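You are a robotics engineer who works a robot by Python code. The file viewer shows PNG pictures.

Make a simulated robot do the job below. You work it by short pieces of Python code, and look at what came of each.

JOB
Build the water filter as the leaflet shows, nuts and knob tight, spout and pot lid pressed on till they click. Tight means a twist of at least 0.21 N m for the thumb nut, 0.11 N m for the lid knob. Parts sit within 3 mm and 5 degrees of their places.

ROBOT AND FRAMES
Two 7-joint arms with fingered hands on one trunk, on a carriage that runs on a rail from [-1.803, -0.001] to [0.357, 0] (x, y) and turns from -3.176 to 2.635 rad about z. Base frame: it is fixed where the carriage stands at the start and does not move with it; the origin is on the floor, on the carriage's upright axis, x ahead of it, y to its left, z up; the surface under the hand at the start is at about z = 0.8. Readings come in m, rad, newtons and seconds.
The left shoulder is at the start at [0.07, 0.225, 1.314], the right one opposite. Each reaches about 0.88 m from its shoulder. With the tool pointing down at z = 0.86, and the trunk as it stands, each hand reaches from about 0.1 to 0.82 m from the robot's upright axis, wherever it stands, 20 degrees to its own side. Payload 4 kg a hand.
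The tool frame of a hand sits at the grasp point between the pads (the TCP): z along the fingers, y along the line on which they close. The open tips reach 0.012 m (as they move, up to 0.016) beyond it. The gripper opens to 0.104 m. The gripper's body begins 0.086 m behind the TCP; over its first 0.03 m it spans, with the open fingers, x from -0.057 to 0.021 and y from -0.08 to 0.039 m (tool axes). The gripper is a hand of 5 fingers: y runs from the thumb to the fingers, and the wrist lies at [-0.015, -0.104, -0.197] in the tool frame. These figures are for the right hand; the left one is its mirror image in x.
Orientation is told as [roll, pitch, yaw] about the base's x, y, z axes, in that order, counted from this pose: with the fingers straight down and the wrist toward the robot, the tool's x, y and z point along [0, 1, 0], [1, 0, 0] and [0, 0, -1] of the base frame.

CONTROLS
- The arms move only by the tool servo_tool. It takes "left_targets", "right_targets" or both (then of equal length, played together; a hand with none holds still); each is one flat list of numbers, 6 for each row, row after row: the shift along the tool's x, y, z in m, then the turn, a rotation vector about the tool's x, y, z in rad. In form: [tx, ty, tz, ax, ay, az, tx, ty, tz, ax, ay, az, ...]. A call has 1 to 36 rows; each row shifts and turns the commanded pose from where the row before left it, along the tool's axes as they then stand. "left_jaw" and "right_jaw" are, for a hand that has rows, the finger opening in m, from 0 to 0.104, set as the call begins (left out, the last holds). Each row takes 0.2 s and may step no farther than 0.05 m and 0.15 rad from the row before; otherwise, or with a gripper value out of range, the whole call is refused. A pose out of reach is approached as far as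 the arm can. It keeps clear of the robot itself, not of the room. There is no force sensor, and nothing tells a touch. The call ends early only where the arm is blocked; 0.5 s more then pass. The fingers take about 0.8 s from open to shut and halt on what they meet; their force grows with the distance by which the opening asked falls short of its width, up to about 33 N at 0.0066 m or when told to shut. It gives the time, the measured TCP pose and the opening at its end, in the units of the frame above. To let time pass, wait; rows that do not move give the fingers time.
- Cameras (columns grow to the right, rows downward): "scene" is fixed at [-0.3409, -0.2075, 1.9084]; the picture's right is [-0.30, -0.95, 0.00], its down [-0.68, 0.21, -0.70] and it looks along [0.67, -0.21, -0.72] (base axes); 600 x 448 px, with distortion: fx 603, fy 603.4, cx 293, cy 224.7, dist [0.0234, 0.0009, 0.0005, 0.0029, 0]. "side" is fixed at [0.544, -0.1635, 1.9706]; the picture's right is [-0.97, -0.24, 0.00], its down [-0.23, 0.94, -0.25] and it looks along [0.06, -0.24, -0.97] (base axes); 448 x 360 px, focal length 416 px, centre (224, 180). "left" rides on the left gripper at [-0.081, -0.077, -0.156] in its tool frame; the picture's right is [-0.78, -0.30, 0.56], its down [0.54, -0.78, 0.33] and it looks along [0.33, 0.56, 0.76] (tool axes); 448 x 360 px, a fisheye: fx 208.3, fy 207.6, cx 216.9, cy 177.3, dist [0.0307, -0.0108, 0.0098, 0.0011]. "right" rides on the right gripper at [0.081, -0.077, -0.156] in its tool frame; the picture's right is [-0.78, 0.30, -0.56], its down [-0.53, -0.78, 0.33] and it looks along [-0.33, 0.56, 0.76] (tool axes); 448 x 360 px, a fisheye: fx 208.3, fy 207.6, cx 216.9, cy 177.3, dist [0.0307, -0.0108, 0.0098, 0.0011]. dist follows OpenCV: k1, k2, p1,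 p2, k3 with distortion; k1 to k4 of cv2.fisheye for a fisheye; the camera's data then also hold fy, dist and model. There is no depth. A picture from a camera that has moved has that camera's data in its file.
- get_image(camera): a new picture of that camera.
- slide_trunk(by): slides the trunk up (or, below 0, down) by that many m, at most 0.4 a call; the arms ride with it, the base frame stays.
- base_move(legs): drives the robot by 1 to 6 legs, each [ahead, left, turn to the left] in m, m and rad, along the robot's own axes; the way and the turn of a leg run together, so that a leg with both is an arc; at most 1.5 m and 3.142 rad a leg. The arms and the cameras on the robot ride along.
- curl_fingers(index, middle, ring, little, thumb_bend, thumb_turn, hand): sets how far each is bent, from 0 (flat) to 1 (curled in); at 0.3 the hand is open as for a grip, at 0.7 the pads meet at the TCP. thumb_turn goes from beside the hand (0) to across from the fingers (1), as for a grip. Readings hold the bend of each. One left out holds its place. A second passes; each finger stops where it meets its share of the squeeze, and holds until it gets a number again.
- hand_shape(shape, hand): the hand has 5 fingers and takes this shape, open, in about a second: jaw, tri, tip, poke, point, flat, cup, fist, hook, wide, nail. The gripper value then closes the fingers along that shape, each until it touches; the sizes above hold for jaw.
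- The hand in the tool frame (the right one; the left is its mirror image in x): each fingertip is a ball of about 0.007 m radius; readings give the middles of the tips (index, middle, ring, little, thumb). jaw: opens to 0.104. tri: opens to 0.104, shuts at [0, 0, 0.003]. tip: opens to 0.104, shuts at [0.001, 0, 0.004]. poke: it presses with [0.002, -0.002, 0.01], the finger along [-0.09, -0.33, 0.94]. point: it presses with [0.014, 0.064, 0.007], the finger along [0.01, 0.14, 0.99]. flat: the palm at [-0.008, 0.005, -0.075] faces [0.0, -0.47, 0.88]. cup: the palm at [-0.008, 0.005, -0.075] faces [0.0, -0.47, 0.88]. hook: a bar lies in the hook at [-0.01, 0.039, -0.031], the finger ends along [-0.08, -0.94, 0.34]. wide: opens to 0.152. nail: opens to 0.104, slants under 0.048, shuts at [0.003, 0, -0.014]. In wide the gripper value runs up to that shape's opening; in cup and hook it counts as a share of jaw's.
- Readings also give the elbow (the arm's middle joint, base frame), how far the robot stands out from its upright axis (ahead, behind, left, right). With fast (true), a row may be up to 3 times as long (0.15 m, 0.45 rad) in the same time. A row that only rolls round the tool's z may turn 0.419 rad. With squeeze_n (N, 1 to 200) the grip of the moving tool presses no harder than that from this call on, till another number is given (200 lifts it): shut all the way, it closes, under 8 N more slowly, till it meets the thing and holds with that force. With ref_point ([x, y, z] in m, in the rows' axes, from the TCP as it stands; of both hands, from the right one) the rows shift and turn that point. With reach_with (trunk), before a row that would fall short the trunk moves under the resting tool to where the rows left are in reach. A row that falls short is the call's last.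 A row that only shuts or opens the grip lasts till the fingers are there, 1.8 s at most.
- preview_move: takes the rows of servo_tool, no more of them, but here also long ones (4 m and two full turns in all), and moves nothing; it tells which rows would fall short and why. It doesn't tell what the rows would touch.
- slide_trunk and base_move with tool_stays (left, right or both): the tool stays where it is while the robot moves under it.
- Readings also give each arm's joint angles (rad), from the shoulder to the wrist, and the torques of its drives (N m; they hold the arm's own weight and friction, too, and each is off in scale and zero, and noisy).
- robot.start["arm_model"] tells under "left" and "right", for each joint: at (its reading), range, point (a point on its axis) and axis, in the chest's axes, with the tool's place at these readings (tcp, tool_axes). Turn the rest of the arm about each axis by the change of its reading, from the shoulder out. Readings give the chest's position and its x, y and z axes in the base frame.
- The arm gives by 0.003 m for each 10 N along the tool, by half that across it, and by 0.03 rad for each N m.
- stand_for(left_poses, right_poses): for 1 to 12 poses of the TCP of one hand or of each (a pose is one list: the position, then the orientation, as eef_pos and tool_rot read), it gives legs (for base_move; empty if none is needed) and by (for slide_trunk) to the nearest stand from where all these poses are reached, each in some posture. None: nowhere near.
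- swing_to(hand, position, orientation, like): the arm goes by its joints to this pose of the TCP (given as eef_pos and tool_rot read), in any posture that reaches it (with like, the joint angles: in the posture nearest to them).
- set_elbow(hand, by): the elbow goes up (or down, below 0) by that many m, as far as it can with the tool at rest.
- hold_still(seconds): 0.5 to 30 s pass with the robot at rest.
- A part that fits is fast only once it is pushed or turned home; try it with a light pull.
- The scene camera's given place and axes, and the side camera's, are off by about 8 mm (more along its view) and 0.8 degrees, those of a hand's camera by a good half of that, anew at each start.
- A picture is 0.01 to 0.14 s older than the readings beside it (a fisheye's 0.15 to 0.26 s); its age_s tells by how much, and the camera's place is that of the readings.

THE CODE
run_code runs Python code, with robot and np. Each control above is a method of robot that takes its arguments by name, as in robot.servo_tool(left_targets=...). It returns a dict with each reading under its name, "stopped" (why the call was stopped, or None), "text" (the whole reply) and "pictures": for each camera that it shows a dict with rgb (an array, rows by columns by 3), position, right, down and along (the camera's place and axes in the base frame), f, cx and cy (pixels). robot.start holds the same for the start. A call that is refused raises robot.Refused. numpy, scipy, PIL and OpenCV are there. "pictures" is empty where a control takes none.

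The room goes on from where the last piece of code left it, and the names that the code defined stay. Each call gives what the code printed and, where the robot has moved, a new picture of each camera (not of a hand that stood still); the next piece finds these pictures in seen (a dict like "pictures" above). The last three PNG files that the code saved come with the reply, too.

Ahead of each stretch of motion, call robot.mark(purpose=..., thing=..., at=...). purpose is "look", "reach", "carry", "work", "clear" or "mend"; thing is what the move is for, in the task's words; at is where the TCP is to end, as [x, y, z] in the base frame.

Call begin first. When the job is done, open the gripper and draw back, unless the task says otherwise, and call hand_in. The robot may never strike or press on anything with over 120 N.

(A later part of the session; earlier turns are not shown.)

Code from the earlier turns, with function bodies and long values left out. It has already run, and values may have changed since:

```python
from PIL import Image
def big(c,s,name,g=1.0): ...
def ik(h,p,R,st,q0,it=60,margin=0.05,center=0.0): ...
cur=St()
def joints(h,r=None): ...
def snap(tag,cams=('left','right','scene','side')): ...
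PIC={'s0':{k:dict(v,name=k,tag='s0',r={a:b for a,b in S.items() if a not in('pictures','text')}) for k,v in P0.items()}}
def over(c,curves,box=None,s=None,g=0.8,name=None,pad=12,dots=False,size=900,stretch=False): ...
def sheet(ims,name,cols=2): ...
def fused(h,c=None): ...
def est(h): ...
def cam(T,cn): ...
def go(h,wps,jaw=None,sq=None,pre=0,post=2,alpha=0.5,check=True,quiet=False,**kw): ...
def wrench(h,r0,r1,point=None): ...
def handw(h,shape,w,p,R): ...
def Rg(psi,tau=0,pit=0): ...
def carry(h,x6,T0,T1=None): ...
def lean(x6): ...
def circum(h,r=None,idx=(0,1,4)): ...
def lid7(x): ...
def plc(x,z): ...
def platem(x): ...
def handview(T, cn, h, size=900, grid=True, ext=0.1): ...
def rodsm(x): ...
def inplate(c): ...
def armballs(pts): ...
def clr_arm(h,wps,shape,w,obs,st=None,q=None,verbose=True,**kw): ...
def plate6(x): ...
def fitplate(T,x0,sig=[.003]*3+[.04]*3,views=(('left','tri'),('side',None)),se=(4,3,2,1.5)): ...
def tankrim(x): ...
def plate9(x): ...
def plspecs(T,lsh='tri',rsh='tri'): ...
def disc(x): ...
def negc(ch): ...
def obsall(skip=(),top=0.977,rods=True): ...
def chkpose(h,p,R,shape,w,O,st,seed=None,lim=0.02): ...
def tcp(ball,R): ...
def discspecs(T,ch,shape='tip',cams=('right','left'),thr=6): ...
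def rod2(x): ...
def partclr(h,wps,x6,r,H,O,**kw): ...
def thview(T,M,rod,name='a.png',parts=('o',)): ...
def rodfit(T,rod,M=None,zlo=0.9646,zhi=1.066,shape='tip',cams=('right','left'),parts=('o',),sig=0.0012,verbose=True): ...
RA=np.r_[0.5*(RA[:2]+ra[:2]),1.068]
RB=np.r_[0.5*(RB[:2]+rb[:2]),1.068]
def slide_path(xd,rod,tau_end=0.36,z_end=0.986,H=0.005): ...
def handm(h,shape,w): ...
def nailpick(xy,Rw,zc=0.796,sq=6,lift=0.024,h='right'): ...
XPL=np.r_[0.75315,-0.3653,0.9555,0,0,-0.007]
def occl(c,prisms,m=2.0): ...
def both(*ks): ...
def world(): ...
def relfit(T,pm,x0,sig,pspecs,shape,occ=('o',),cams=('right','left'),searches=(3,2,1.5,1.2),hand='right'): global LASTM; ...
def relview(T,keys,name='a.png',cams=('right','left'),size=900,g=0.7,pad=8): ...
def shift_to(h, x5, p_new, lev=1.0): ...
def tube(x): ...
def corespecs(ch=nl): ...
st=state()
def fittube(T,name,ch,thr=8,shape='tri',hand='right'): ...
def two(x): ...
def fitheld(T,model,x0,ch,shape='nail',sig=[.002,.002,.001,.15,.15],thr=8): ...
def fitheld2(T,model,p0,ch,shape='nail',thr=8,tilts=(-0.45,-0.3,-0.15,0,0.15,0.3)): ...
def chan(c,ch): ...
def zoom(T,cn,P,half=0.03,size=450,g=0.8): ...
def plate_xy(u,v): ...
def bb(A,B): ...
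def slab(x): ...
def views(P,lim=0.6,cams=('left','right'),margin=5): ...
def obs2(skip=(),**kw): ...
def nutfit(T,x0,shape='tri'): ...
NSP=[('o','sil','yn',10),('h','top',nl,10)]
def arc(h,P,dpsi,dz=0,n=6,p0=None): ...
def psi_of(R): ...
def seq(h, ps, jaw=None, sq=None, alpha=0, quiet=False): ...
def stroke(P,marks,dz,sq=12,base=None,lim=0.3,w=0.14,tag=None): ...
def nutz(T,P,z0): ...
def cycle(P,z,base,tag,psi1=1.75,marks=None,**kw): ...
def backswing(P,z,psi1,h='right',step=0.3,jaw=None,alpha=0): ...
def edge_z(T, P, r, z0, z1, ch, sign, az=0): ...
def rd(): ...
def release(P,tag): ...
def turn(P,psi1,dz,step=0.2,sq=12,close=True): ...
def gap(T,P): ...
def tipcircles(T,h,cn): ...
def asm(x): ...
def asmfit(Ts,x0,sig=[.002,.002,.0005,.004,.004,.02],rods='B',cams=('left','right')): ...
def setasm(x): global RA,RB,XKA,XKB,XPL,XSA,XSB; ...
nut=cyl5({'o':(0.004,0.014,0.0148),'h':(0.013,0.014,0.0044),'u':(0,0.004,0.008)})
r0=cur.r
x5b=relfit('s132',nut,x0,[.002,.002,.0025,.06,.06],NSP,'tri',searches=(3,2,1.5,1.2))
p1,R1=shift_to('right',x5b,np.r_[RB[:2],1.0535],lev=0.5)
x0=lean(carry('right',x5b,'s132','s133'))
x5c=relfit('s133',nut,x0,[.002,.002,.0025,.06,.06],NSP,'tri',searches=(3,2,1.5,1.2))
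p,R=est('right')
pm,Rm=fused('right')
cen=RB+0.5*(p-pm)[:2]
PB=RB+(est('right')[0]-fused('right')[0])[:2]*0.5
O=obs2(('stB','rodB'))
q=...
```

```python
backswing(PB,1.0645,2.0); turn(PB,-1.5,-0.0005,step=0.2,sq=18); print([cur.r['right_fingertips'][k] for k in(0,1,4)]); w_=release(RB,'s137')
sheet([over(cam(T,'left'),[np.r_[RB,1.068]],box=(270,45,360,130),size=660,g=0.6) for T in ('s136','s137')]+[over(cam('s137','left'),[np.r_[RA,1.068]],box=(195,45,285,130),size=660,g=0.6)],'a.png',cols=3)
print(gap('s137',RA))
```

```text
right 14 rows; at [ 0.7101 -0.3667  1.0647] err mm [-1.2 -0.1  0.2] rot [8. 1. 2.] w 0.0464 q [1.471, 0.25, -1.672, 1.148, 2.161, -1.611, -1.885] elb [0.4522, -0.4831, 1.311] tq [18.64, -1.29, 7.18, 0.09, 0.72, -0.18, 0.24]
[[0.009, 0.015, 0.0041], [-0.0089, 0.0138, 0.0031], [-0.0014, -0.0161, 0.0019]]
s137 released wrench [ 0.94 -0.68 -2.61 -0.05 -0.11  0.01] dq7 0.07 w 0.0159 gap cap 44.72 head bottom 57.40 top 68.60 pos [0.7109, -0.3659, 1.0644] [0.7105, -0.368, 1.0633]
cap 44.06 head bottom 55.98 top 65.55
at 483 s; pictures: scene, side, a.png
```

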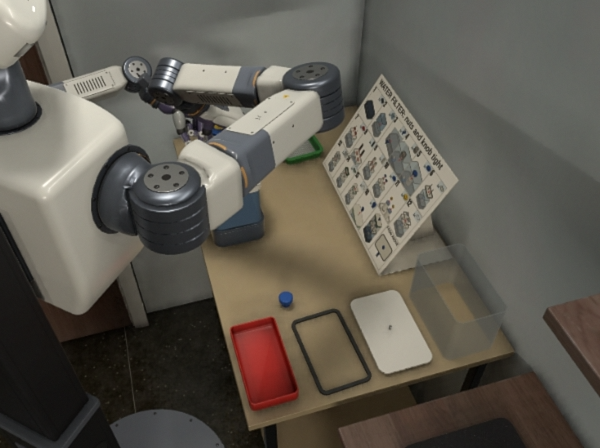

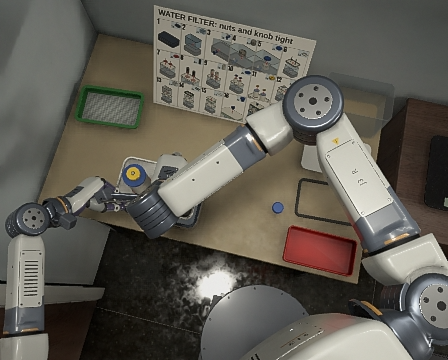

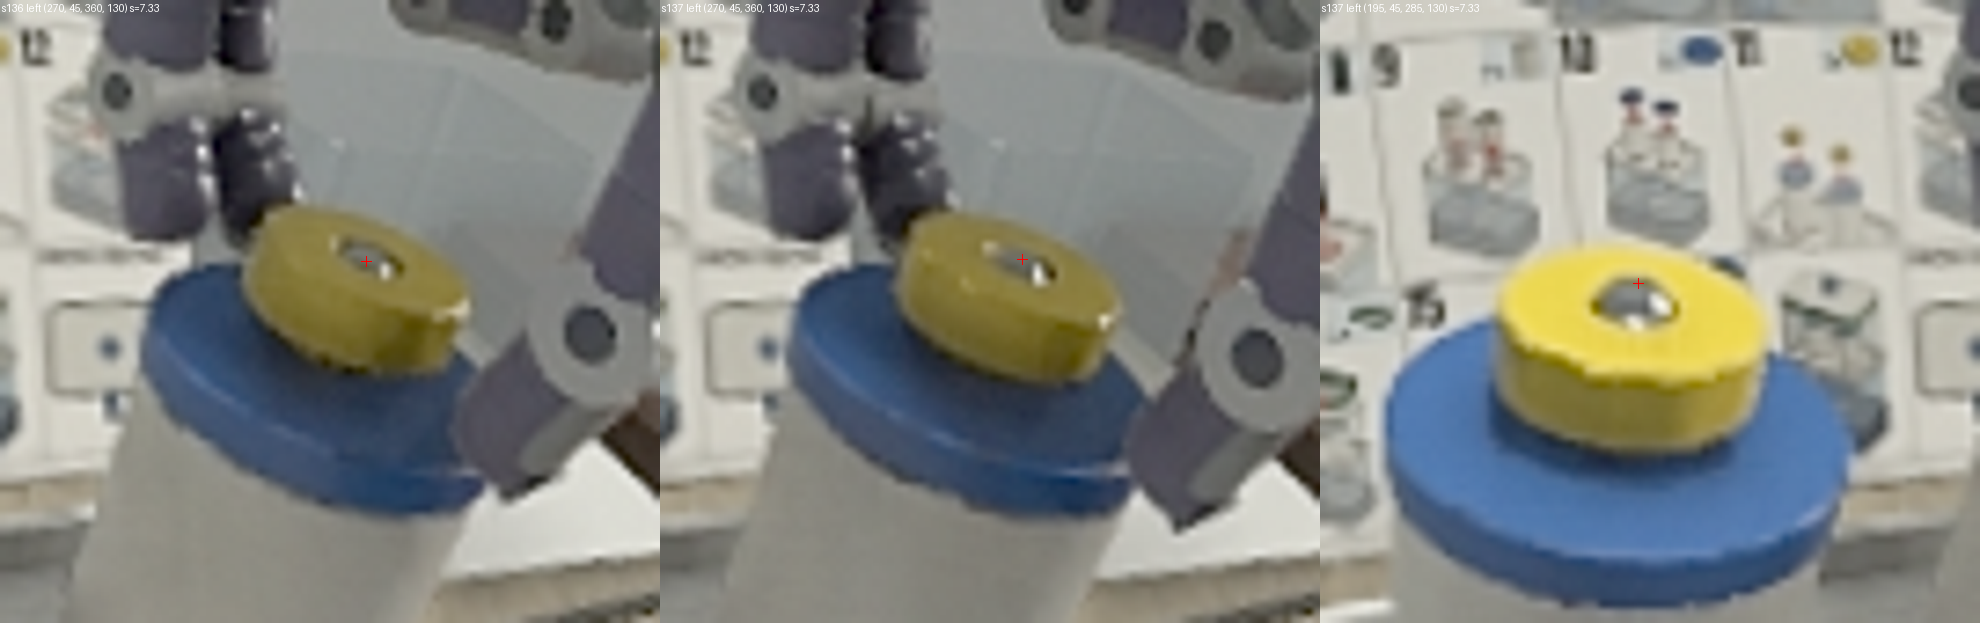

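```python
def tight_stroke(P,z,psi0,psi1,seg=0.7,sq=40,thr=-0.0045):
    backswing(P,z,psi0); cur.r=robot.servo_tool(right_targets=[0.]*6,right_jaw=0.0,squeeze_n=sq); x0_=cur.r['right_fingertips'][4][0]
    n=int(round((psi0-psi1)/seg))
    for m in np.linspace(psi0,psi1,n+1)[1:]:
        p,R=est('right'); s0=psi_of(R); seq('right',[(p,Rg(s0+(m-s0)*t)) for t in (0.25,0.5,0.75,1)],quiet=True); r=cur.r; ft=r['right_fingertips']
        print('psi %.2f'%m,'yaw',r['right_tool_rot'][2],'q7 tq',r['right_joint torques'][6],'w',r['right_gripper_width'],ft[0],ft[1],ft[4],r['right_eef_pos'])
        if ft[4][0]<thr or r['right_gripper_width']<0.008: return True
    return False
t=tight_stroke(PB,1.0638,2.0,-1.5)
if not t: w_=release(RB,'s138')
else: snap('s138',('left','right'))
sheet([over(cam('s138','left'),[np.r_[RB,1.068]],box=(270,45,360,130),size=660,g=0.6),over(cam('s138','right'),[np.r_[RB,1.068]],box=(160,170,260,260),size=660,g=0.6)],'a.png',cols=3)
```

```text
right 14 rows; at [ 0.7108 -0.3674  1.064 ] err mm [-0.5 -0.8  0.2] rot [3. 3. 2.] w 0.0472 q [1.471, 0.248, -1.669, 1.147, 2.154, -1.614, -1.88] elb [0.4527, -0.4839, 1.312] tq [19.33, -1.18, 7.43, 0.24, 0.61, -0.17, 0.23]
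psi 1.30 yaw 1.299 q7 tq 0.1 w 0.0247 [0.0075, 0.0167, 0.0025] [-0.009, 0.0196, 0.002] [0.0009, -0.0145, 0.0012] [0.7096, -0.366, 1.0641]
psi 0.60 yaw 0.604 q7 tq 0.18 w 0.0238 [0.0075, 0.0167, 0.0025] [-0.009, 0.0196, 0.002] [0.0009, -0.0145, 0.0012] [0.7103, -0.3662, 1.0636]
psi -0.10 yaw -0.1 q7 tq 0.16 w 0.0233 [0.0094, 0.0156, 0.003] [-0.0089, 0.022, 0.0013] [0.0, -0.0159, 0.001] [0.7114, -0.3647, 1.0646]
psi -0.80 yaw -0.798 q7 tq 0.01 w 0.0205 [0.0094, 0.0156, 0.003] [-0.0081, 0.0201, 0.0028] [0.0, -0.0159, 0.001] [0.7137, -0.3634, 1.0648]
psi -1.50 yaw -1.498 q7 tq 0.15 w 0.0203 [0.0092, 0.0147, 0.0032] [-0.0078, 0.0185, 0.0028] [0.002, -0.0165, 0.0017] [0.7146, -0.3644, 1.066]
s138 released wrench [-3.5  -3.83  0.24  0.07 -0.03 -0.05] dq7 -0.03 w 0.0203 gap cap 45.99 head bottom 57.59 top 68.85 pos [0.7146, -0.3644, 1.066] [0.711, -0.3673, 1.065]
at 495 s; pictures: scene, side, a.png
```

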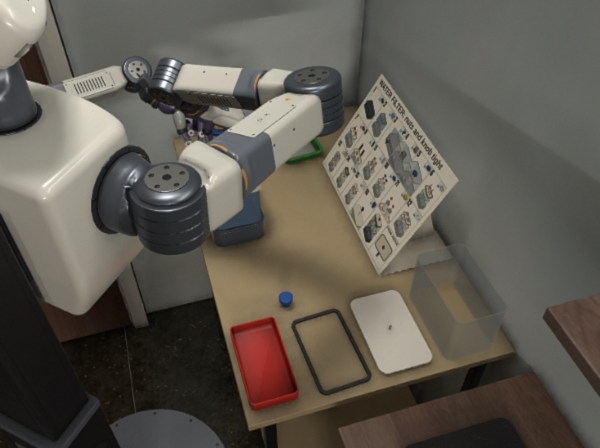

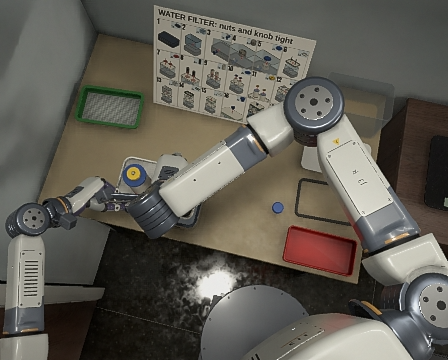

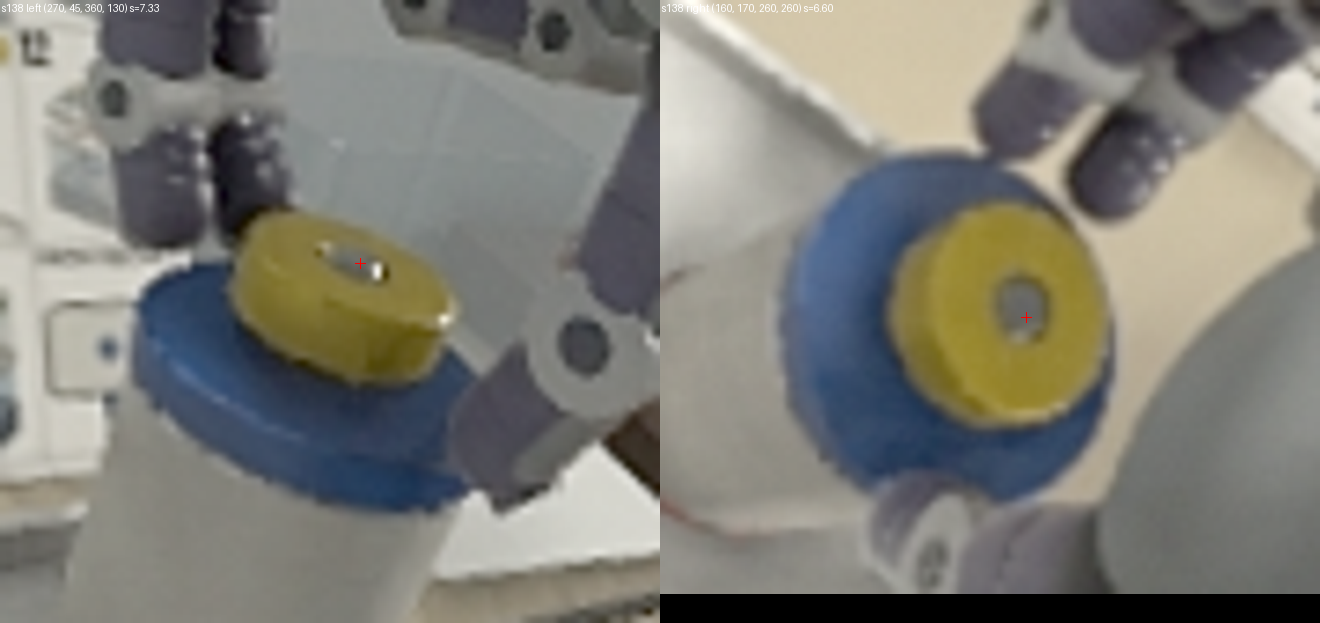

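```python
t=tight_stroke(PB,1.0632,2.0,-1.5)
if not t: w_=release(RB,'s139')
else: snap('s139',('left','right'))
sheet([over(cam('s139','left'),[np.r_[RB,1.068]],box=(270,45,360,130),size=660,g=0.6),over(cam('s139','right'),[np.r_[RB,1.068]],box=(160,170,260,260),size=660,g=0.6)],'a.png',cols=3)
```

```text
right 14 rows; at [ 0.7105 -0.3666  1.065 ] err mm [-0.8 -0.   1.8] rot [ 4. -3.  3.] w 0.0467 q [1.473, 0.25, -1.672, 1.152, 2.157, -1.607, -1.883] elb [0.4543, -0.4859, 1.3106] tq [19.33, -0.94, 7.09, 0.54, 0.64, -0.25, 0.17]
psi 1.30 yaw 1.303 q7 tq 0.14 w 0.0199 [0.0077, 0.0138, 0.0038] [-0.0089, 0.0167, 0.0029] [-0.0012, -0.0155, 0.0015] [0.711, -0.3672, 1.0652]
psi 0.60 yaw 0.597 q7 tq 0.18 w 0.0169 [0.0085, 0.0131, 0.0038] [-0.0089, 0.0167, 0.0029] [0.0004, -0.0155, 0.0015] [0.711, -0.3663, 1.0635]
psi -0.10 yaw -0.105 q7 tq 0.09 w 0.0148 [0.0114, 0.0128, 0.0027] [-0.0107, 0.0133, 0.0021] [0.0006, -0.014, 0.0026] [0.711, -0.3656, 1.0641]
psi -0.80 yaw -0.804 q7 tq 0.06 w 0.0145 [0.0101, 0.0123, 0.0026] [-0.012, 0.0135, 0.0017] [0.0005, -0.0132, 0.0017] [0.7115, -0.3655, 1.0642]
psi -1.50 yaw -1.505 q7 tq 0.11 w 0.014 [0.0087, 0.0127, 0.0034] [-0.0087, 0.014, 0.0024] [-0.0022, -0.0135, 0.0023] [0.7133, -0.3647, 1.0657]
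s139 released wrench [-3.63 -3.54 -1.52  0.04  0.06 -0.12] dq7 -0.05 w 0.014 gap cap 45.63 head bottom 57.24 top 68.26 pos [0.7133, -0.3647, 1.0657] [0.7119, -0.366, 1.0641]
at 508 s; pictures: scene, side, a.png
```

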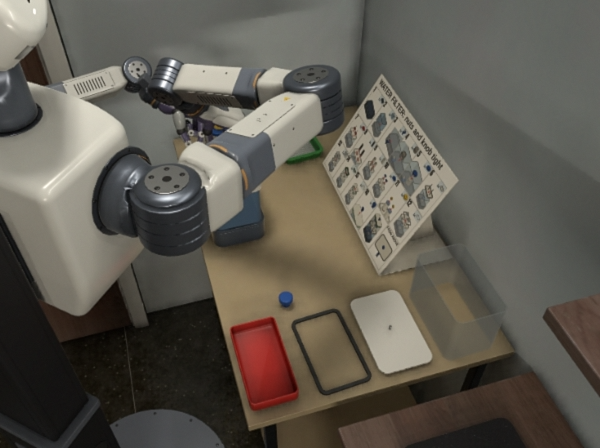

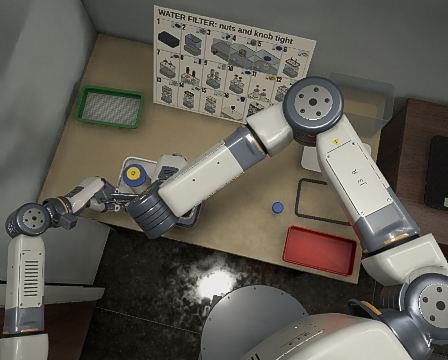

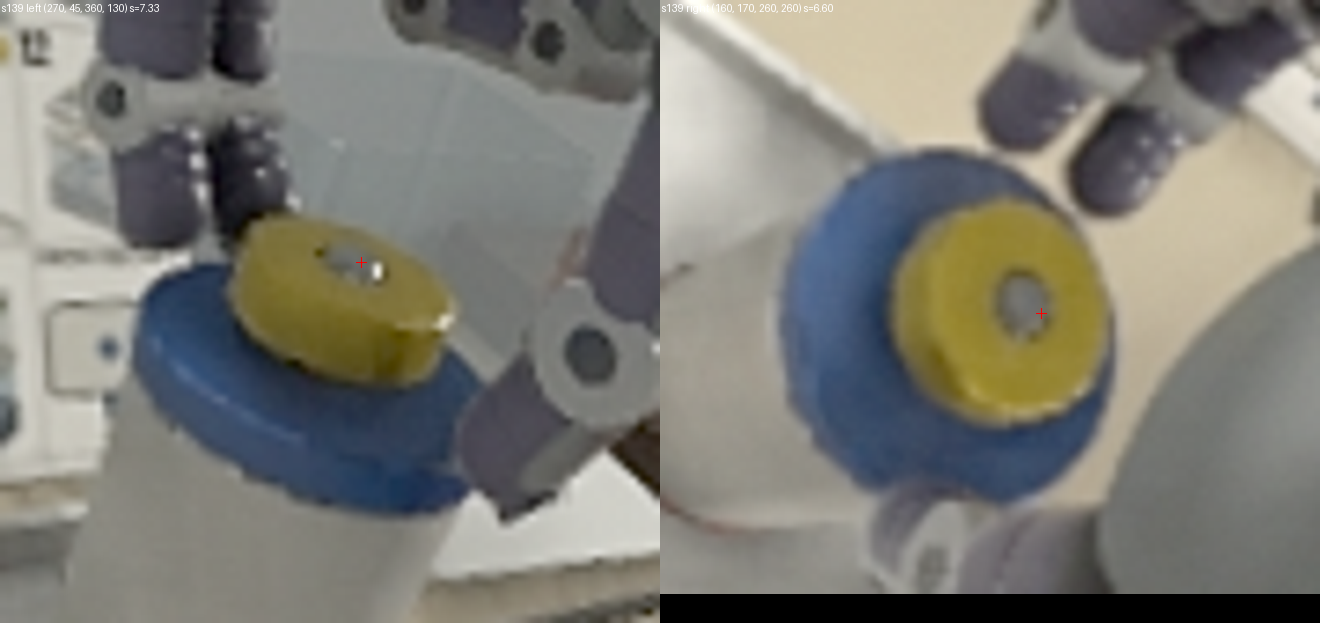

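```python
PB=PB+[0.0008,0.0004]
t=tight_stroke(PB,1.0622,2.0,-1.5)
if not t: w_=release(RB,'s140')
else: snap('s140',('left','right'))
sheet([over(cam('s140','left'),[np.r_[RB,1.068]],box=(270,45,360,130),size=660,g=0.6),over(cam('s140','right'),[np.r_[RB,1.068]],box=(160,170,260,260),size=660,g=0.6)],'a.png',cols=3)
```

```text
right 14 rows; at [ 0.7122 -0.3665  1.0623] err mm [ 0.1 -0.3  0.1] rot [ 9. -0. -1.] w 0.0465 q [1.475, 0.244, -1.679, 1.14, 2.168, -1.607, -1.888] elb [0.4543, -0.4849, 1.3077] tq [18.54, -1.49, 7.7, 0.19, 0.71, -0.27, 0.16]
psi 1.30 yaw 1.304 q7 tq 0.11 w 0.0082 [0.0078, 0.0101, 0.0041] [-0.0081, 0.0085, 0.0014] [0.0193, 0.0068, -0.006] [0.7141, -0.3614, 1.0651]
psi 0.60 yaw 0.609 q7 tq -0.04 w 0.0001 [0.0084, 0.01, 0.0064] [-0.009, 0.0066, 0.0029] [0.0158, -0.0009, -0.0003] [0.7168, -0.357, 1.0669]
at 515 s; pictures: scene, right, left, side, a.png
```

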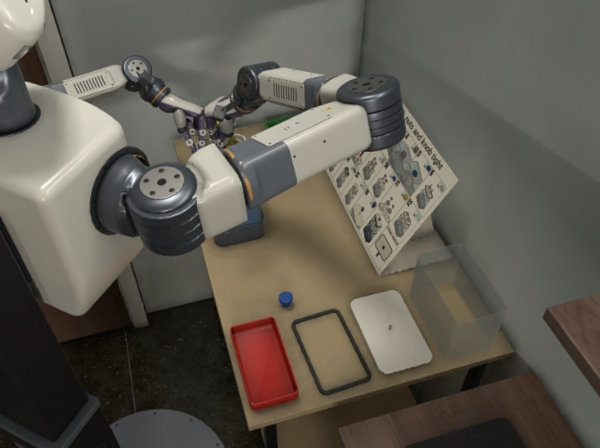

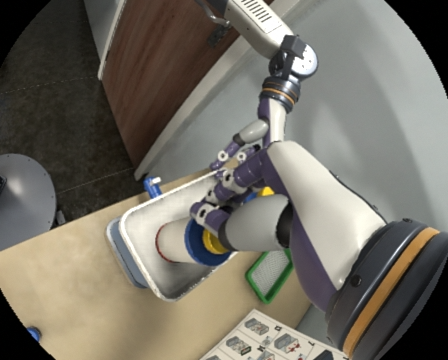

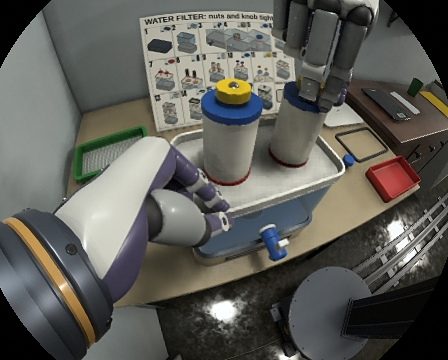

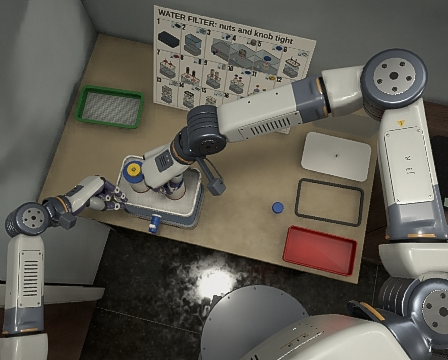

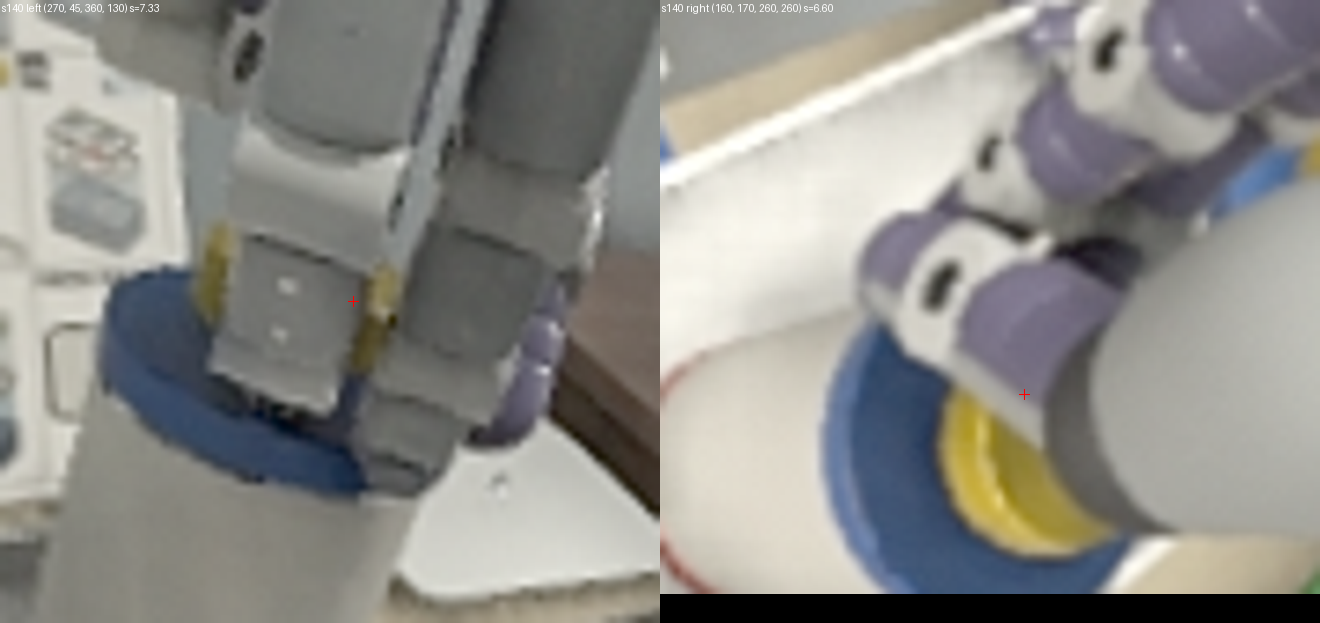

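```python
print(cur.r['text'])
for T in ('s139','s140'): print(T,asmfit([T],XPL,sig=[.005,.005,.003,.04,.04,.05],rods=''))
sheet([Image.fromarray((255*(cam(T,'left')['rgb']/255.)**0.7).astype(np.uint8)).crop((150,50,380,280)).resize((920,920),Image.BICUBIC) for T in ('s139','s140')],'a.png')
big(cam('s140','right'),3,'b.png')
```

```text
time_s: 514.9
left_eef_pos: [0.8273, -0.3068, 0.9813]
left_tool_rot: [-0.661, -0.008, -1.578]
left_gripper_width: 0.0002
left_shape: tip
left_bend: [0.67, 1.0, 1.0, 1.0, 0.7, 1.0]
left_fingertips: [[-0.0028, 0.0079, 0.0048], [0.0078, -0.0021, -0.0578], [0.0252, -0.0036, -0.0649], [0.0389, -0.0057, -0.0696], [0.0005, -0.0056, 0.0045]]
left_joint angles: [0.813, 0.574, -0.913, 1.257, 1.763, -1.129, -0.332]
left_joint torques: [12.84, 9.98, 3.21, 0.59, -1.18, -1.31, -0.33]
left_elbow: [0.8417, 0.0896, 1.153]
right_eef_pos: [0.7168, -0.357, 1.0669]
right_tool_rot: [0.003, -0.014, 0.609]
right_gripper_width: 0.0001
right_shape: tri
right_bend: [0.64, 0.71, 1.0, 1.0, 0.76, 0.95]
right_fingertips: [[0.0084, 0.01, 0.0064], [-0.009, 0.0066, 0.0029], [-0.0248, -0.0075, -0.0628], [-0.0378, -0.007, -0.0675], [0.0158, -0.0009, -0.0003]]
right_joint angles: [1.66, 0.586, -1.936, 1.768, 1.798, -0.606, -0.326]
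right_joint torques: [15.22, 6.71, 3.44, -4.22, -1.36, -2.0, -0.04]
right_elbow: [0.3507, -0.5365, 1.3617]
right joints allow a turn about the tool's z of: [0.175, -2.793]
trunk travel left (down, up): [-0.839, 0.101]
robot x, y, heading: [0.3534, 0.0007, -0.75]
stands out: [0.645, 1.827, 0.478, 1.715]
chest position: [0.3559, 0.0019, 1.3432]
chest axes: [[0.7317, -0.6817, 0.001], [0.6817, 0.7317, -0.0016], [0.0004, 0.0019, 1.0]]
s139 [ 0.756  -0.3651  0.9576  0.0021 -0.0016  0.0182]
s140 [ 0.7548 -0.3699  0.9584  0.0373  0.0036  0.0135]
at 515 s; pictures: a.png, b.png
```

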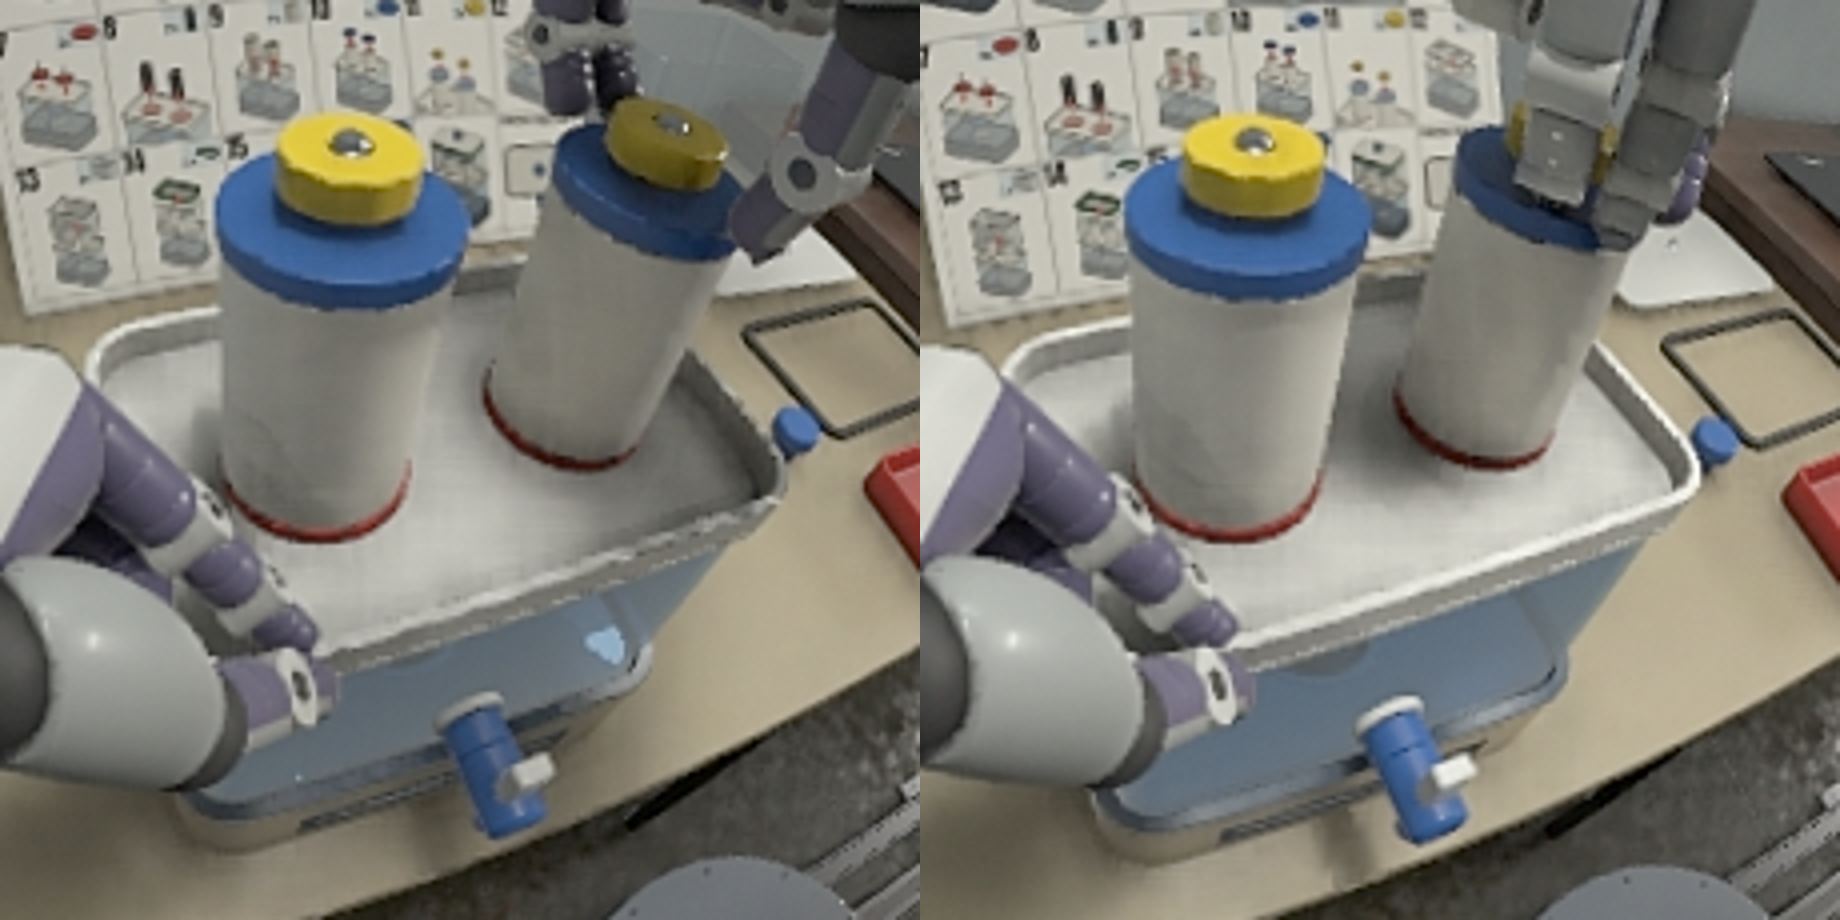

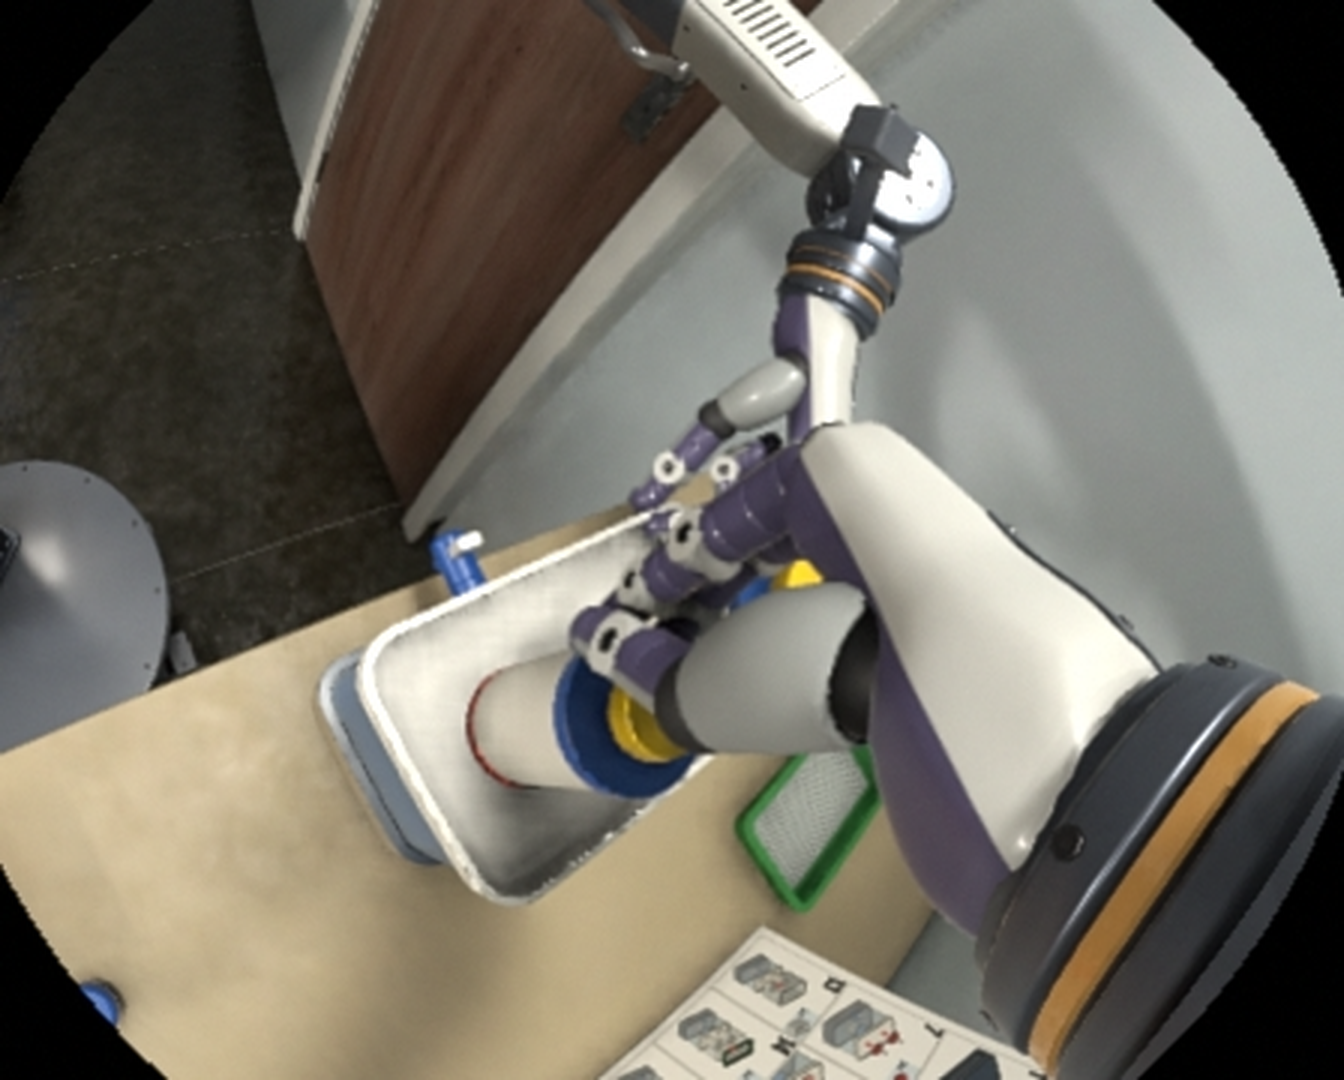

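```python
robot.mark(purpose='mend',thing='second thumb nut',at=[0.712,-0.366,1.08])
p,R=est('right')
seq('right',[(p,R),(p+[0,0,0.005],R),(p+[0,0,0.012],R),(p+[0,0,0.018],R),(p+[0,0,0.018],R),(p+[0,0,0.018],R)],jaw=0.052)
print(cur.r['right_fingertips'],cur.r['left_eef_pos'],cur.r['left_joint torques'],cur.r['left_fingertips'])
snap('s141')
XN=asmfit(['s141'],XPL,sig=[.005,.005,.003,.04,.04,.05],rods=''); print(XN); M=asm(XN)
sheet([over(cam('s141',cn),[M['wo'][0],M['kA'][0],M['kB'][0],M['rB'][0],M['wA'][0],M['wB'][0]],pad=25) for cn in ('left','right')],'a.png')
sheet([Image.fromarray((255*(cam(T,'left')['rgb']/255.)**0.7).astype(np.uint8)).crop((150,50,380,280)).resize((920,920),Image.BICUBIC) for T in ('s109','s141')],'b.png')
```

```text
right 6 rows; at [ 0.7123 -0.3664  1.0806] err mm [ 0.2 -0.2  0.4] rot [ 6. -3. -3.] w 0.052 q [1.684, 0.606, -1.918, 1.777, 1.81, -0.646, -0.319] elb [0.3426, -0.5414, 1.3684] tq [15.51, -0.45, 8.05, -0.05, 0.11, 0.87, 0.23]
[[0.0091, 0.0333, 0.0036], [-0.0086, 0.0329, 0.0049], [-0.0252, -0.0072, -0.0551], [-0.0373, -0.0081, -0.0619], [-0.0003, -0.0338, 0.0027]] [0.8282, -0.3053, 0.977] [18.12, 3.55, 5.53, 3.23, 0.83, 0.59, 0.05] [[-0.0028, 0.0057, 0.0042], [0.009, -0.0024, -0.0593], [0.0255, -0.0045, -0.0656], [0.0379, -0.0055, -0.0704], [-0.0009, -0.007, 0.0038]]
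[ 0.7562 -0.3657  0.9564  0.003  -0.001   0.02  ]
at 517 s; pictures: scene, right, left, side, a.png, b.png
```

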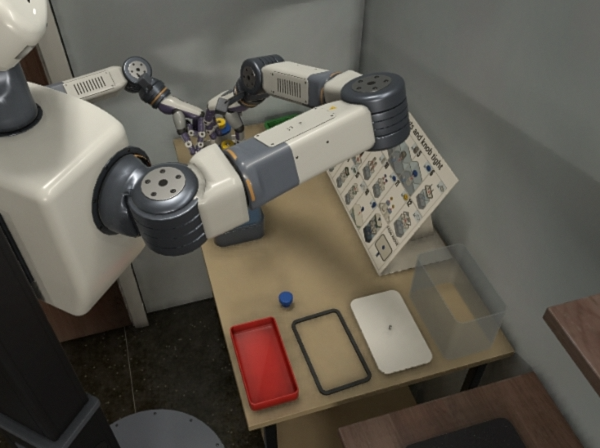

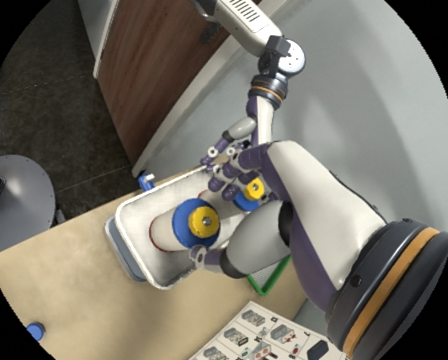

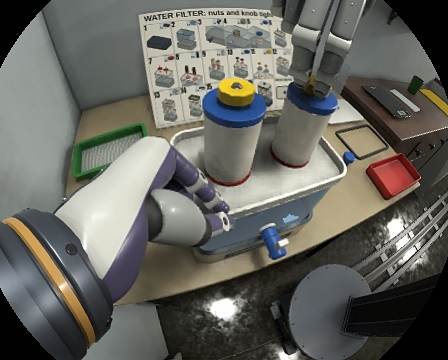

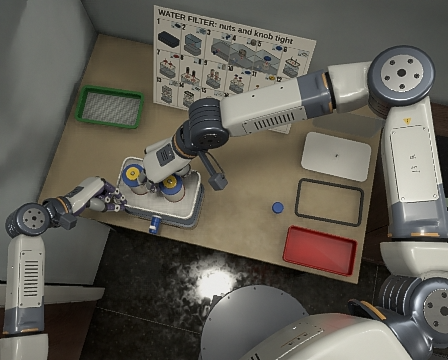

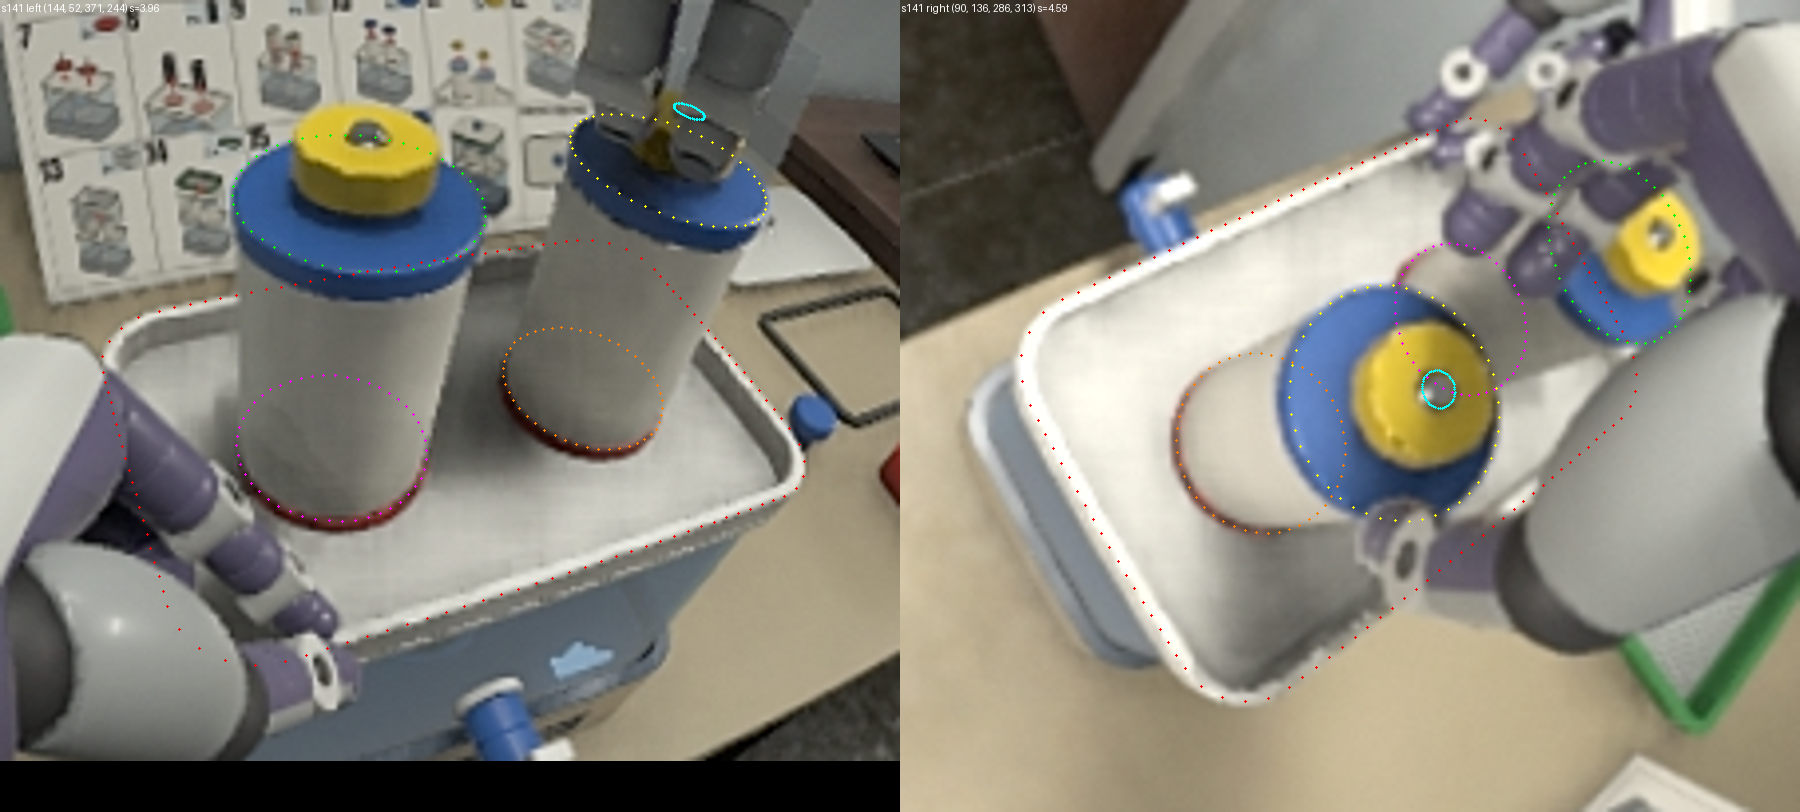

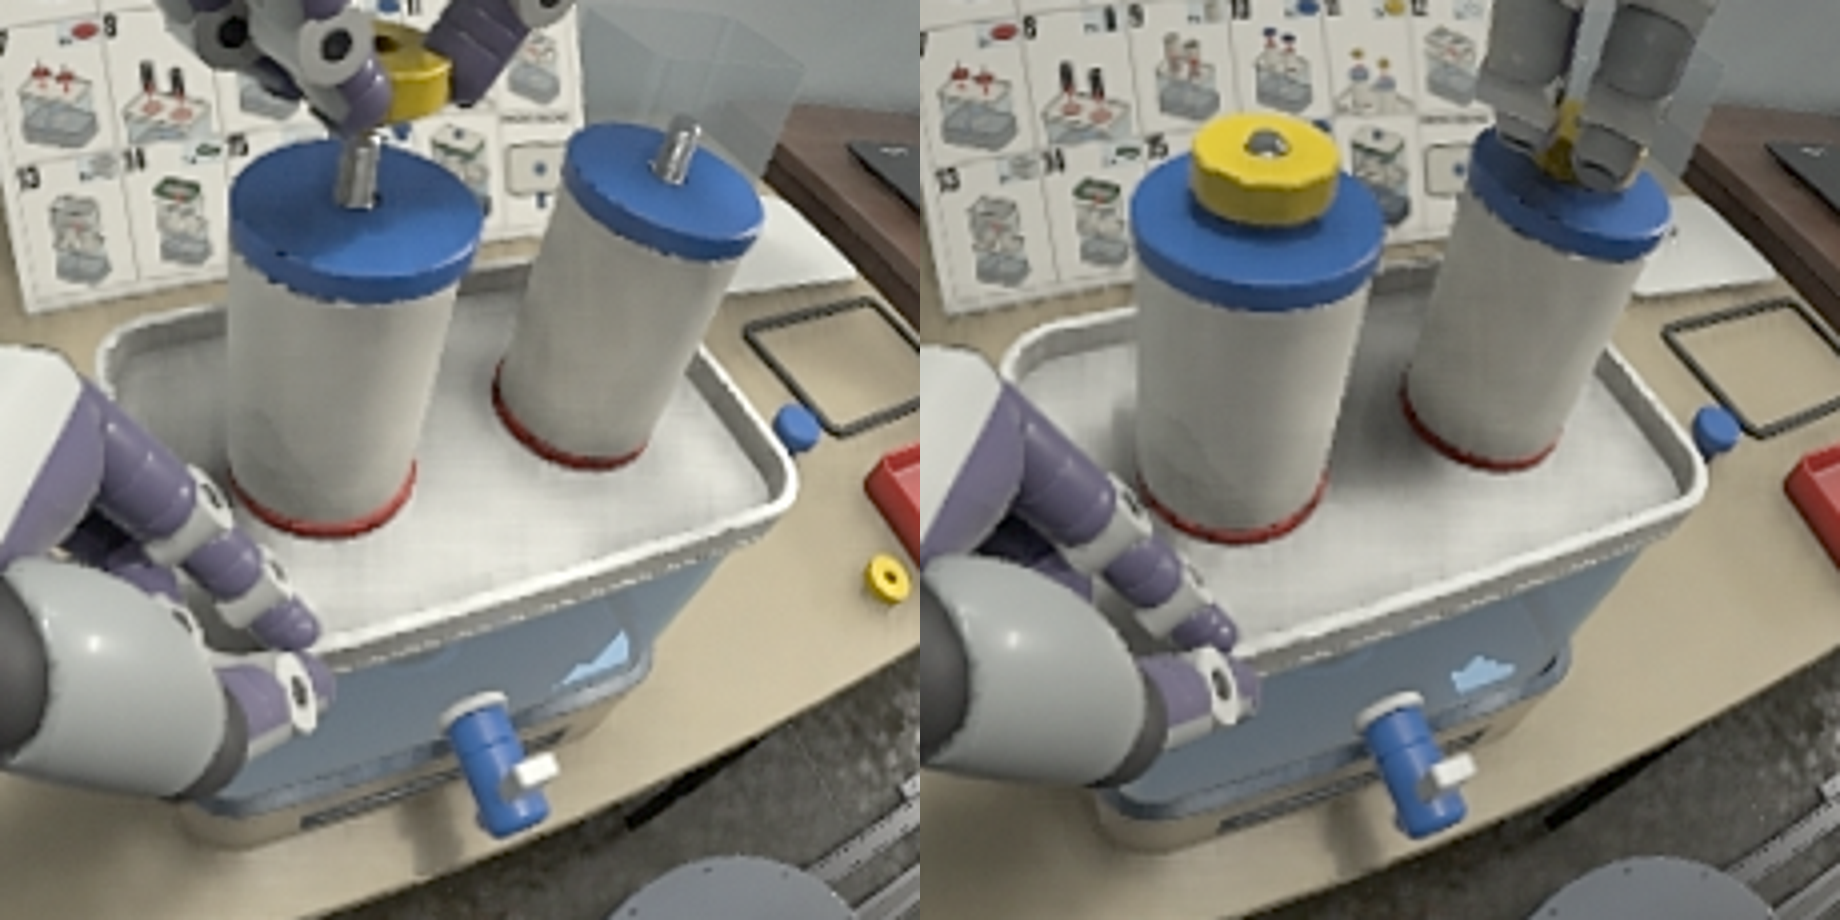

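```python
setasm(np.r_[XN[:2],0.9555,XN[3:]*[0.5,0.5,1]])
PB=RB+(est('right')[0]-fused('right')[0])[:2]
robot.mark(purpose='work',thing='second thumb nut',at=[float(RB[0]),float(RB[1]),1.064])
p,R=est('right')
go('right',[(np.r_[PB,1.0636],Rg(1.4))],w=0.14,blend=0,acc=1,post=1,alpha=0)
cur.r=robot.servo_tool(right_targets=[0.]*6,right_jaw=0.0,squeeze_n=14); r=cur.r; print([r['right_fingertips'][k] for k in(0,1,4)],r['right_gripper_width'],r['right_eef_pos'],circum('right'))
snap('s142',('left','right'))
sheet([over(cam('s142','left'),[np.r_[RB,1.068]],box=(270,45,360,130),size=660,g=0.6),over(cam('s142','right'),[np.r_[RB,1.068]],box=(160,170,260,260),size=660,g=0.6)],'a.png',cols=3)
```

```text
RA [ 0.7991 -0.365 ] RB [ 0.7131 -0.3667]
right 7 rows; at [ 0.7134 -0.3669  1.0639] err mm [ 0.5 -0.4  0.3] rot [ 1. -3.  1.] w 0.052 q [1.487, 0.44, -1.698, 1.395, 2.166, -1.199, -1.368] elb [0.3968, -0.5211, 1.3196] tq [17.87, -1.16, 8.13, 0.58, 0.74, 0.12, 0.27]
[[0.0095, 0.0207, 0.0059], [-0.0091, 0.0241, 0.0061], [0.0006, -0.0251, 0.0037]] 0.021 [0.7134, -0.3643, 1.0646] [-0.004  -0.0004  0.0049]
at 520 s; pictures: scene, right, side, a.png
```

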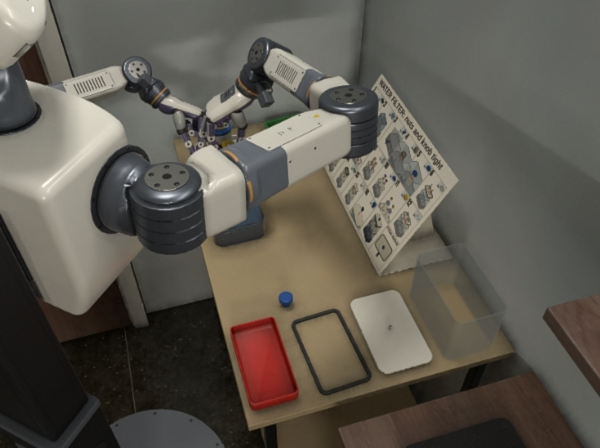

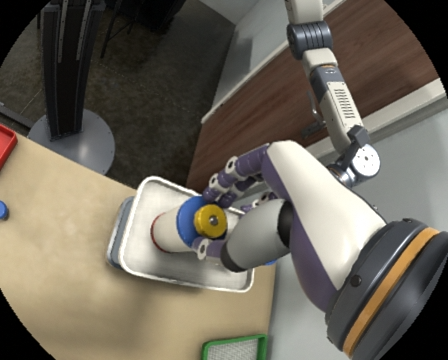

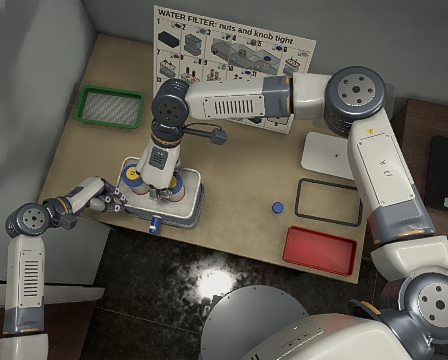

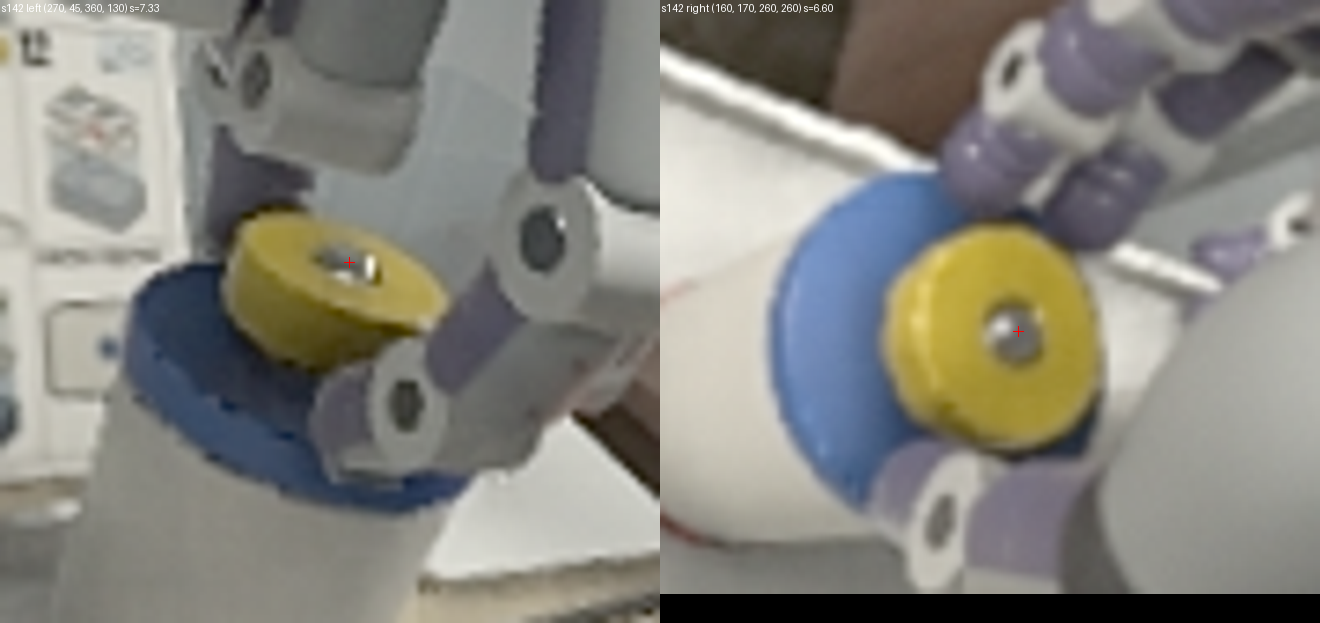

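```python
p,R=est('right')
seq('right',[(p+[0,0,0.002],R),(p+[0,0,0.002],R),(p+[0,0,0.002],R)],quiet=True); r=cur.r; print([r['right_fingertips'][k] for k in(0,1,4)],r['right_gripper_width'],r['right_eef_pos'],circum('right'))
snap('s143',('left','right'))
sheet([over(cam('s143','left'),[np.r_[RB,1.068]],box=(270,45,360,130),size=660,g=0.6),over(cam('s143','right'),[np.r_[RB,1.068]],box=(160,170,260,260),size=660,g=0.6)],'a.png',cols=3)
```

```text
[[0.0125, 0.0117, 0.0064], [-0.0083, 0.0227, 0.0071], [-0.0004, -0.0244, 0.0042]] 0.0064 [0.714, -0.3631, 1.0686] [-0.0078 -0.0014  0.0056]
at 521 s; pictures: scene, right, side, a.png
```

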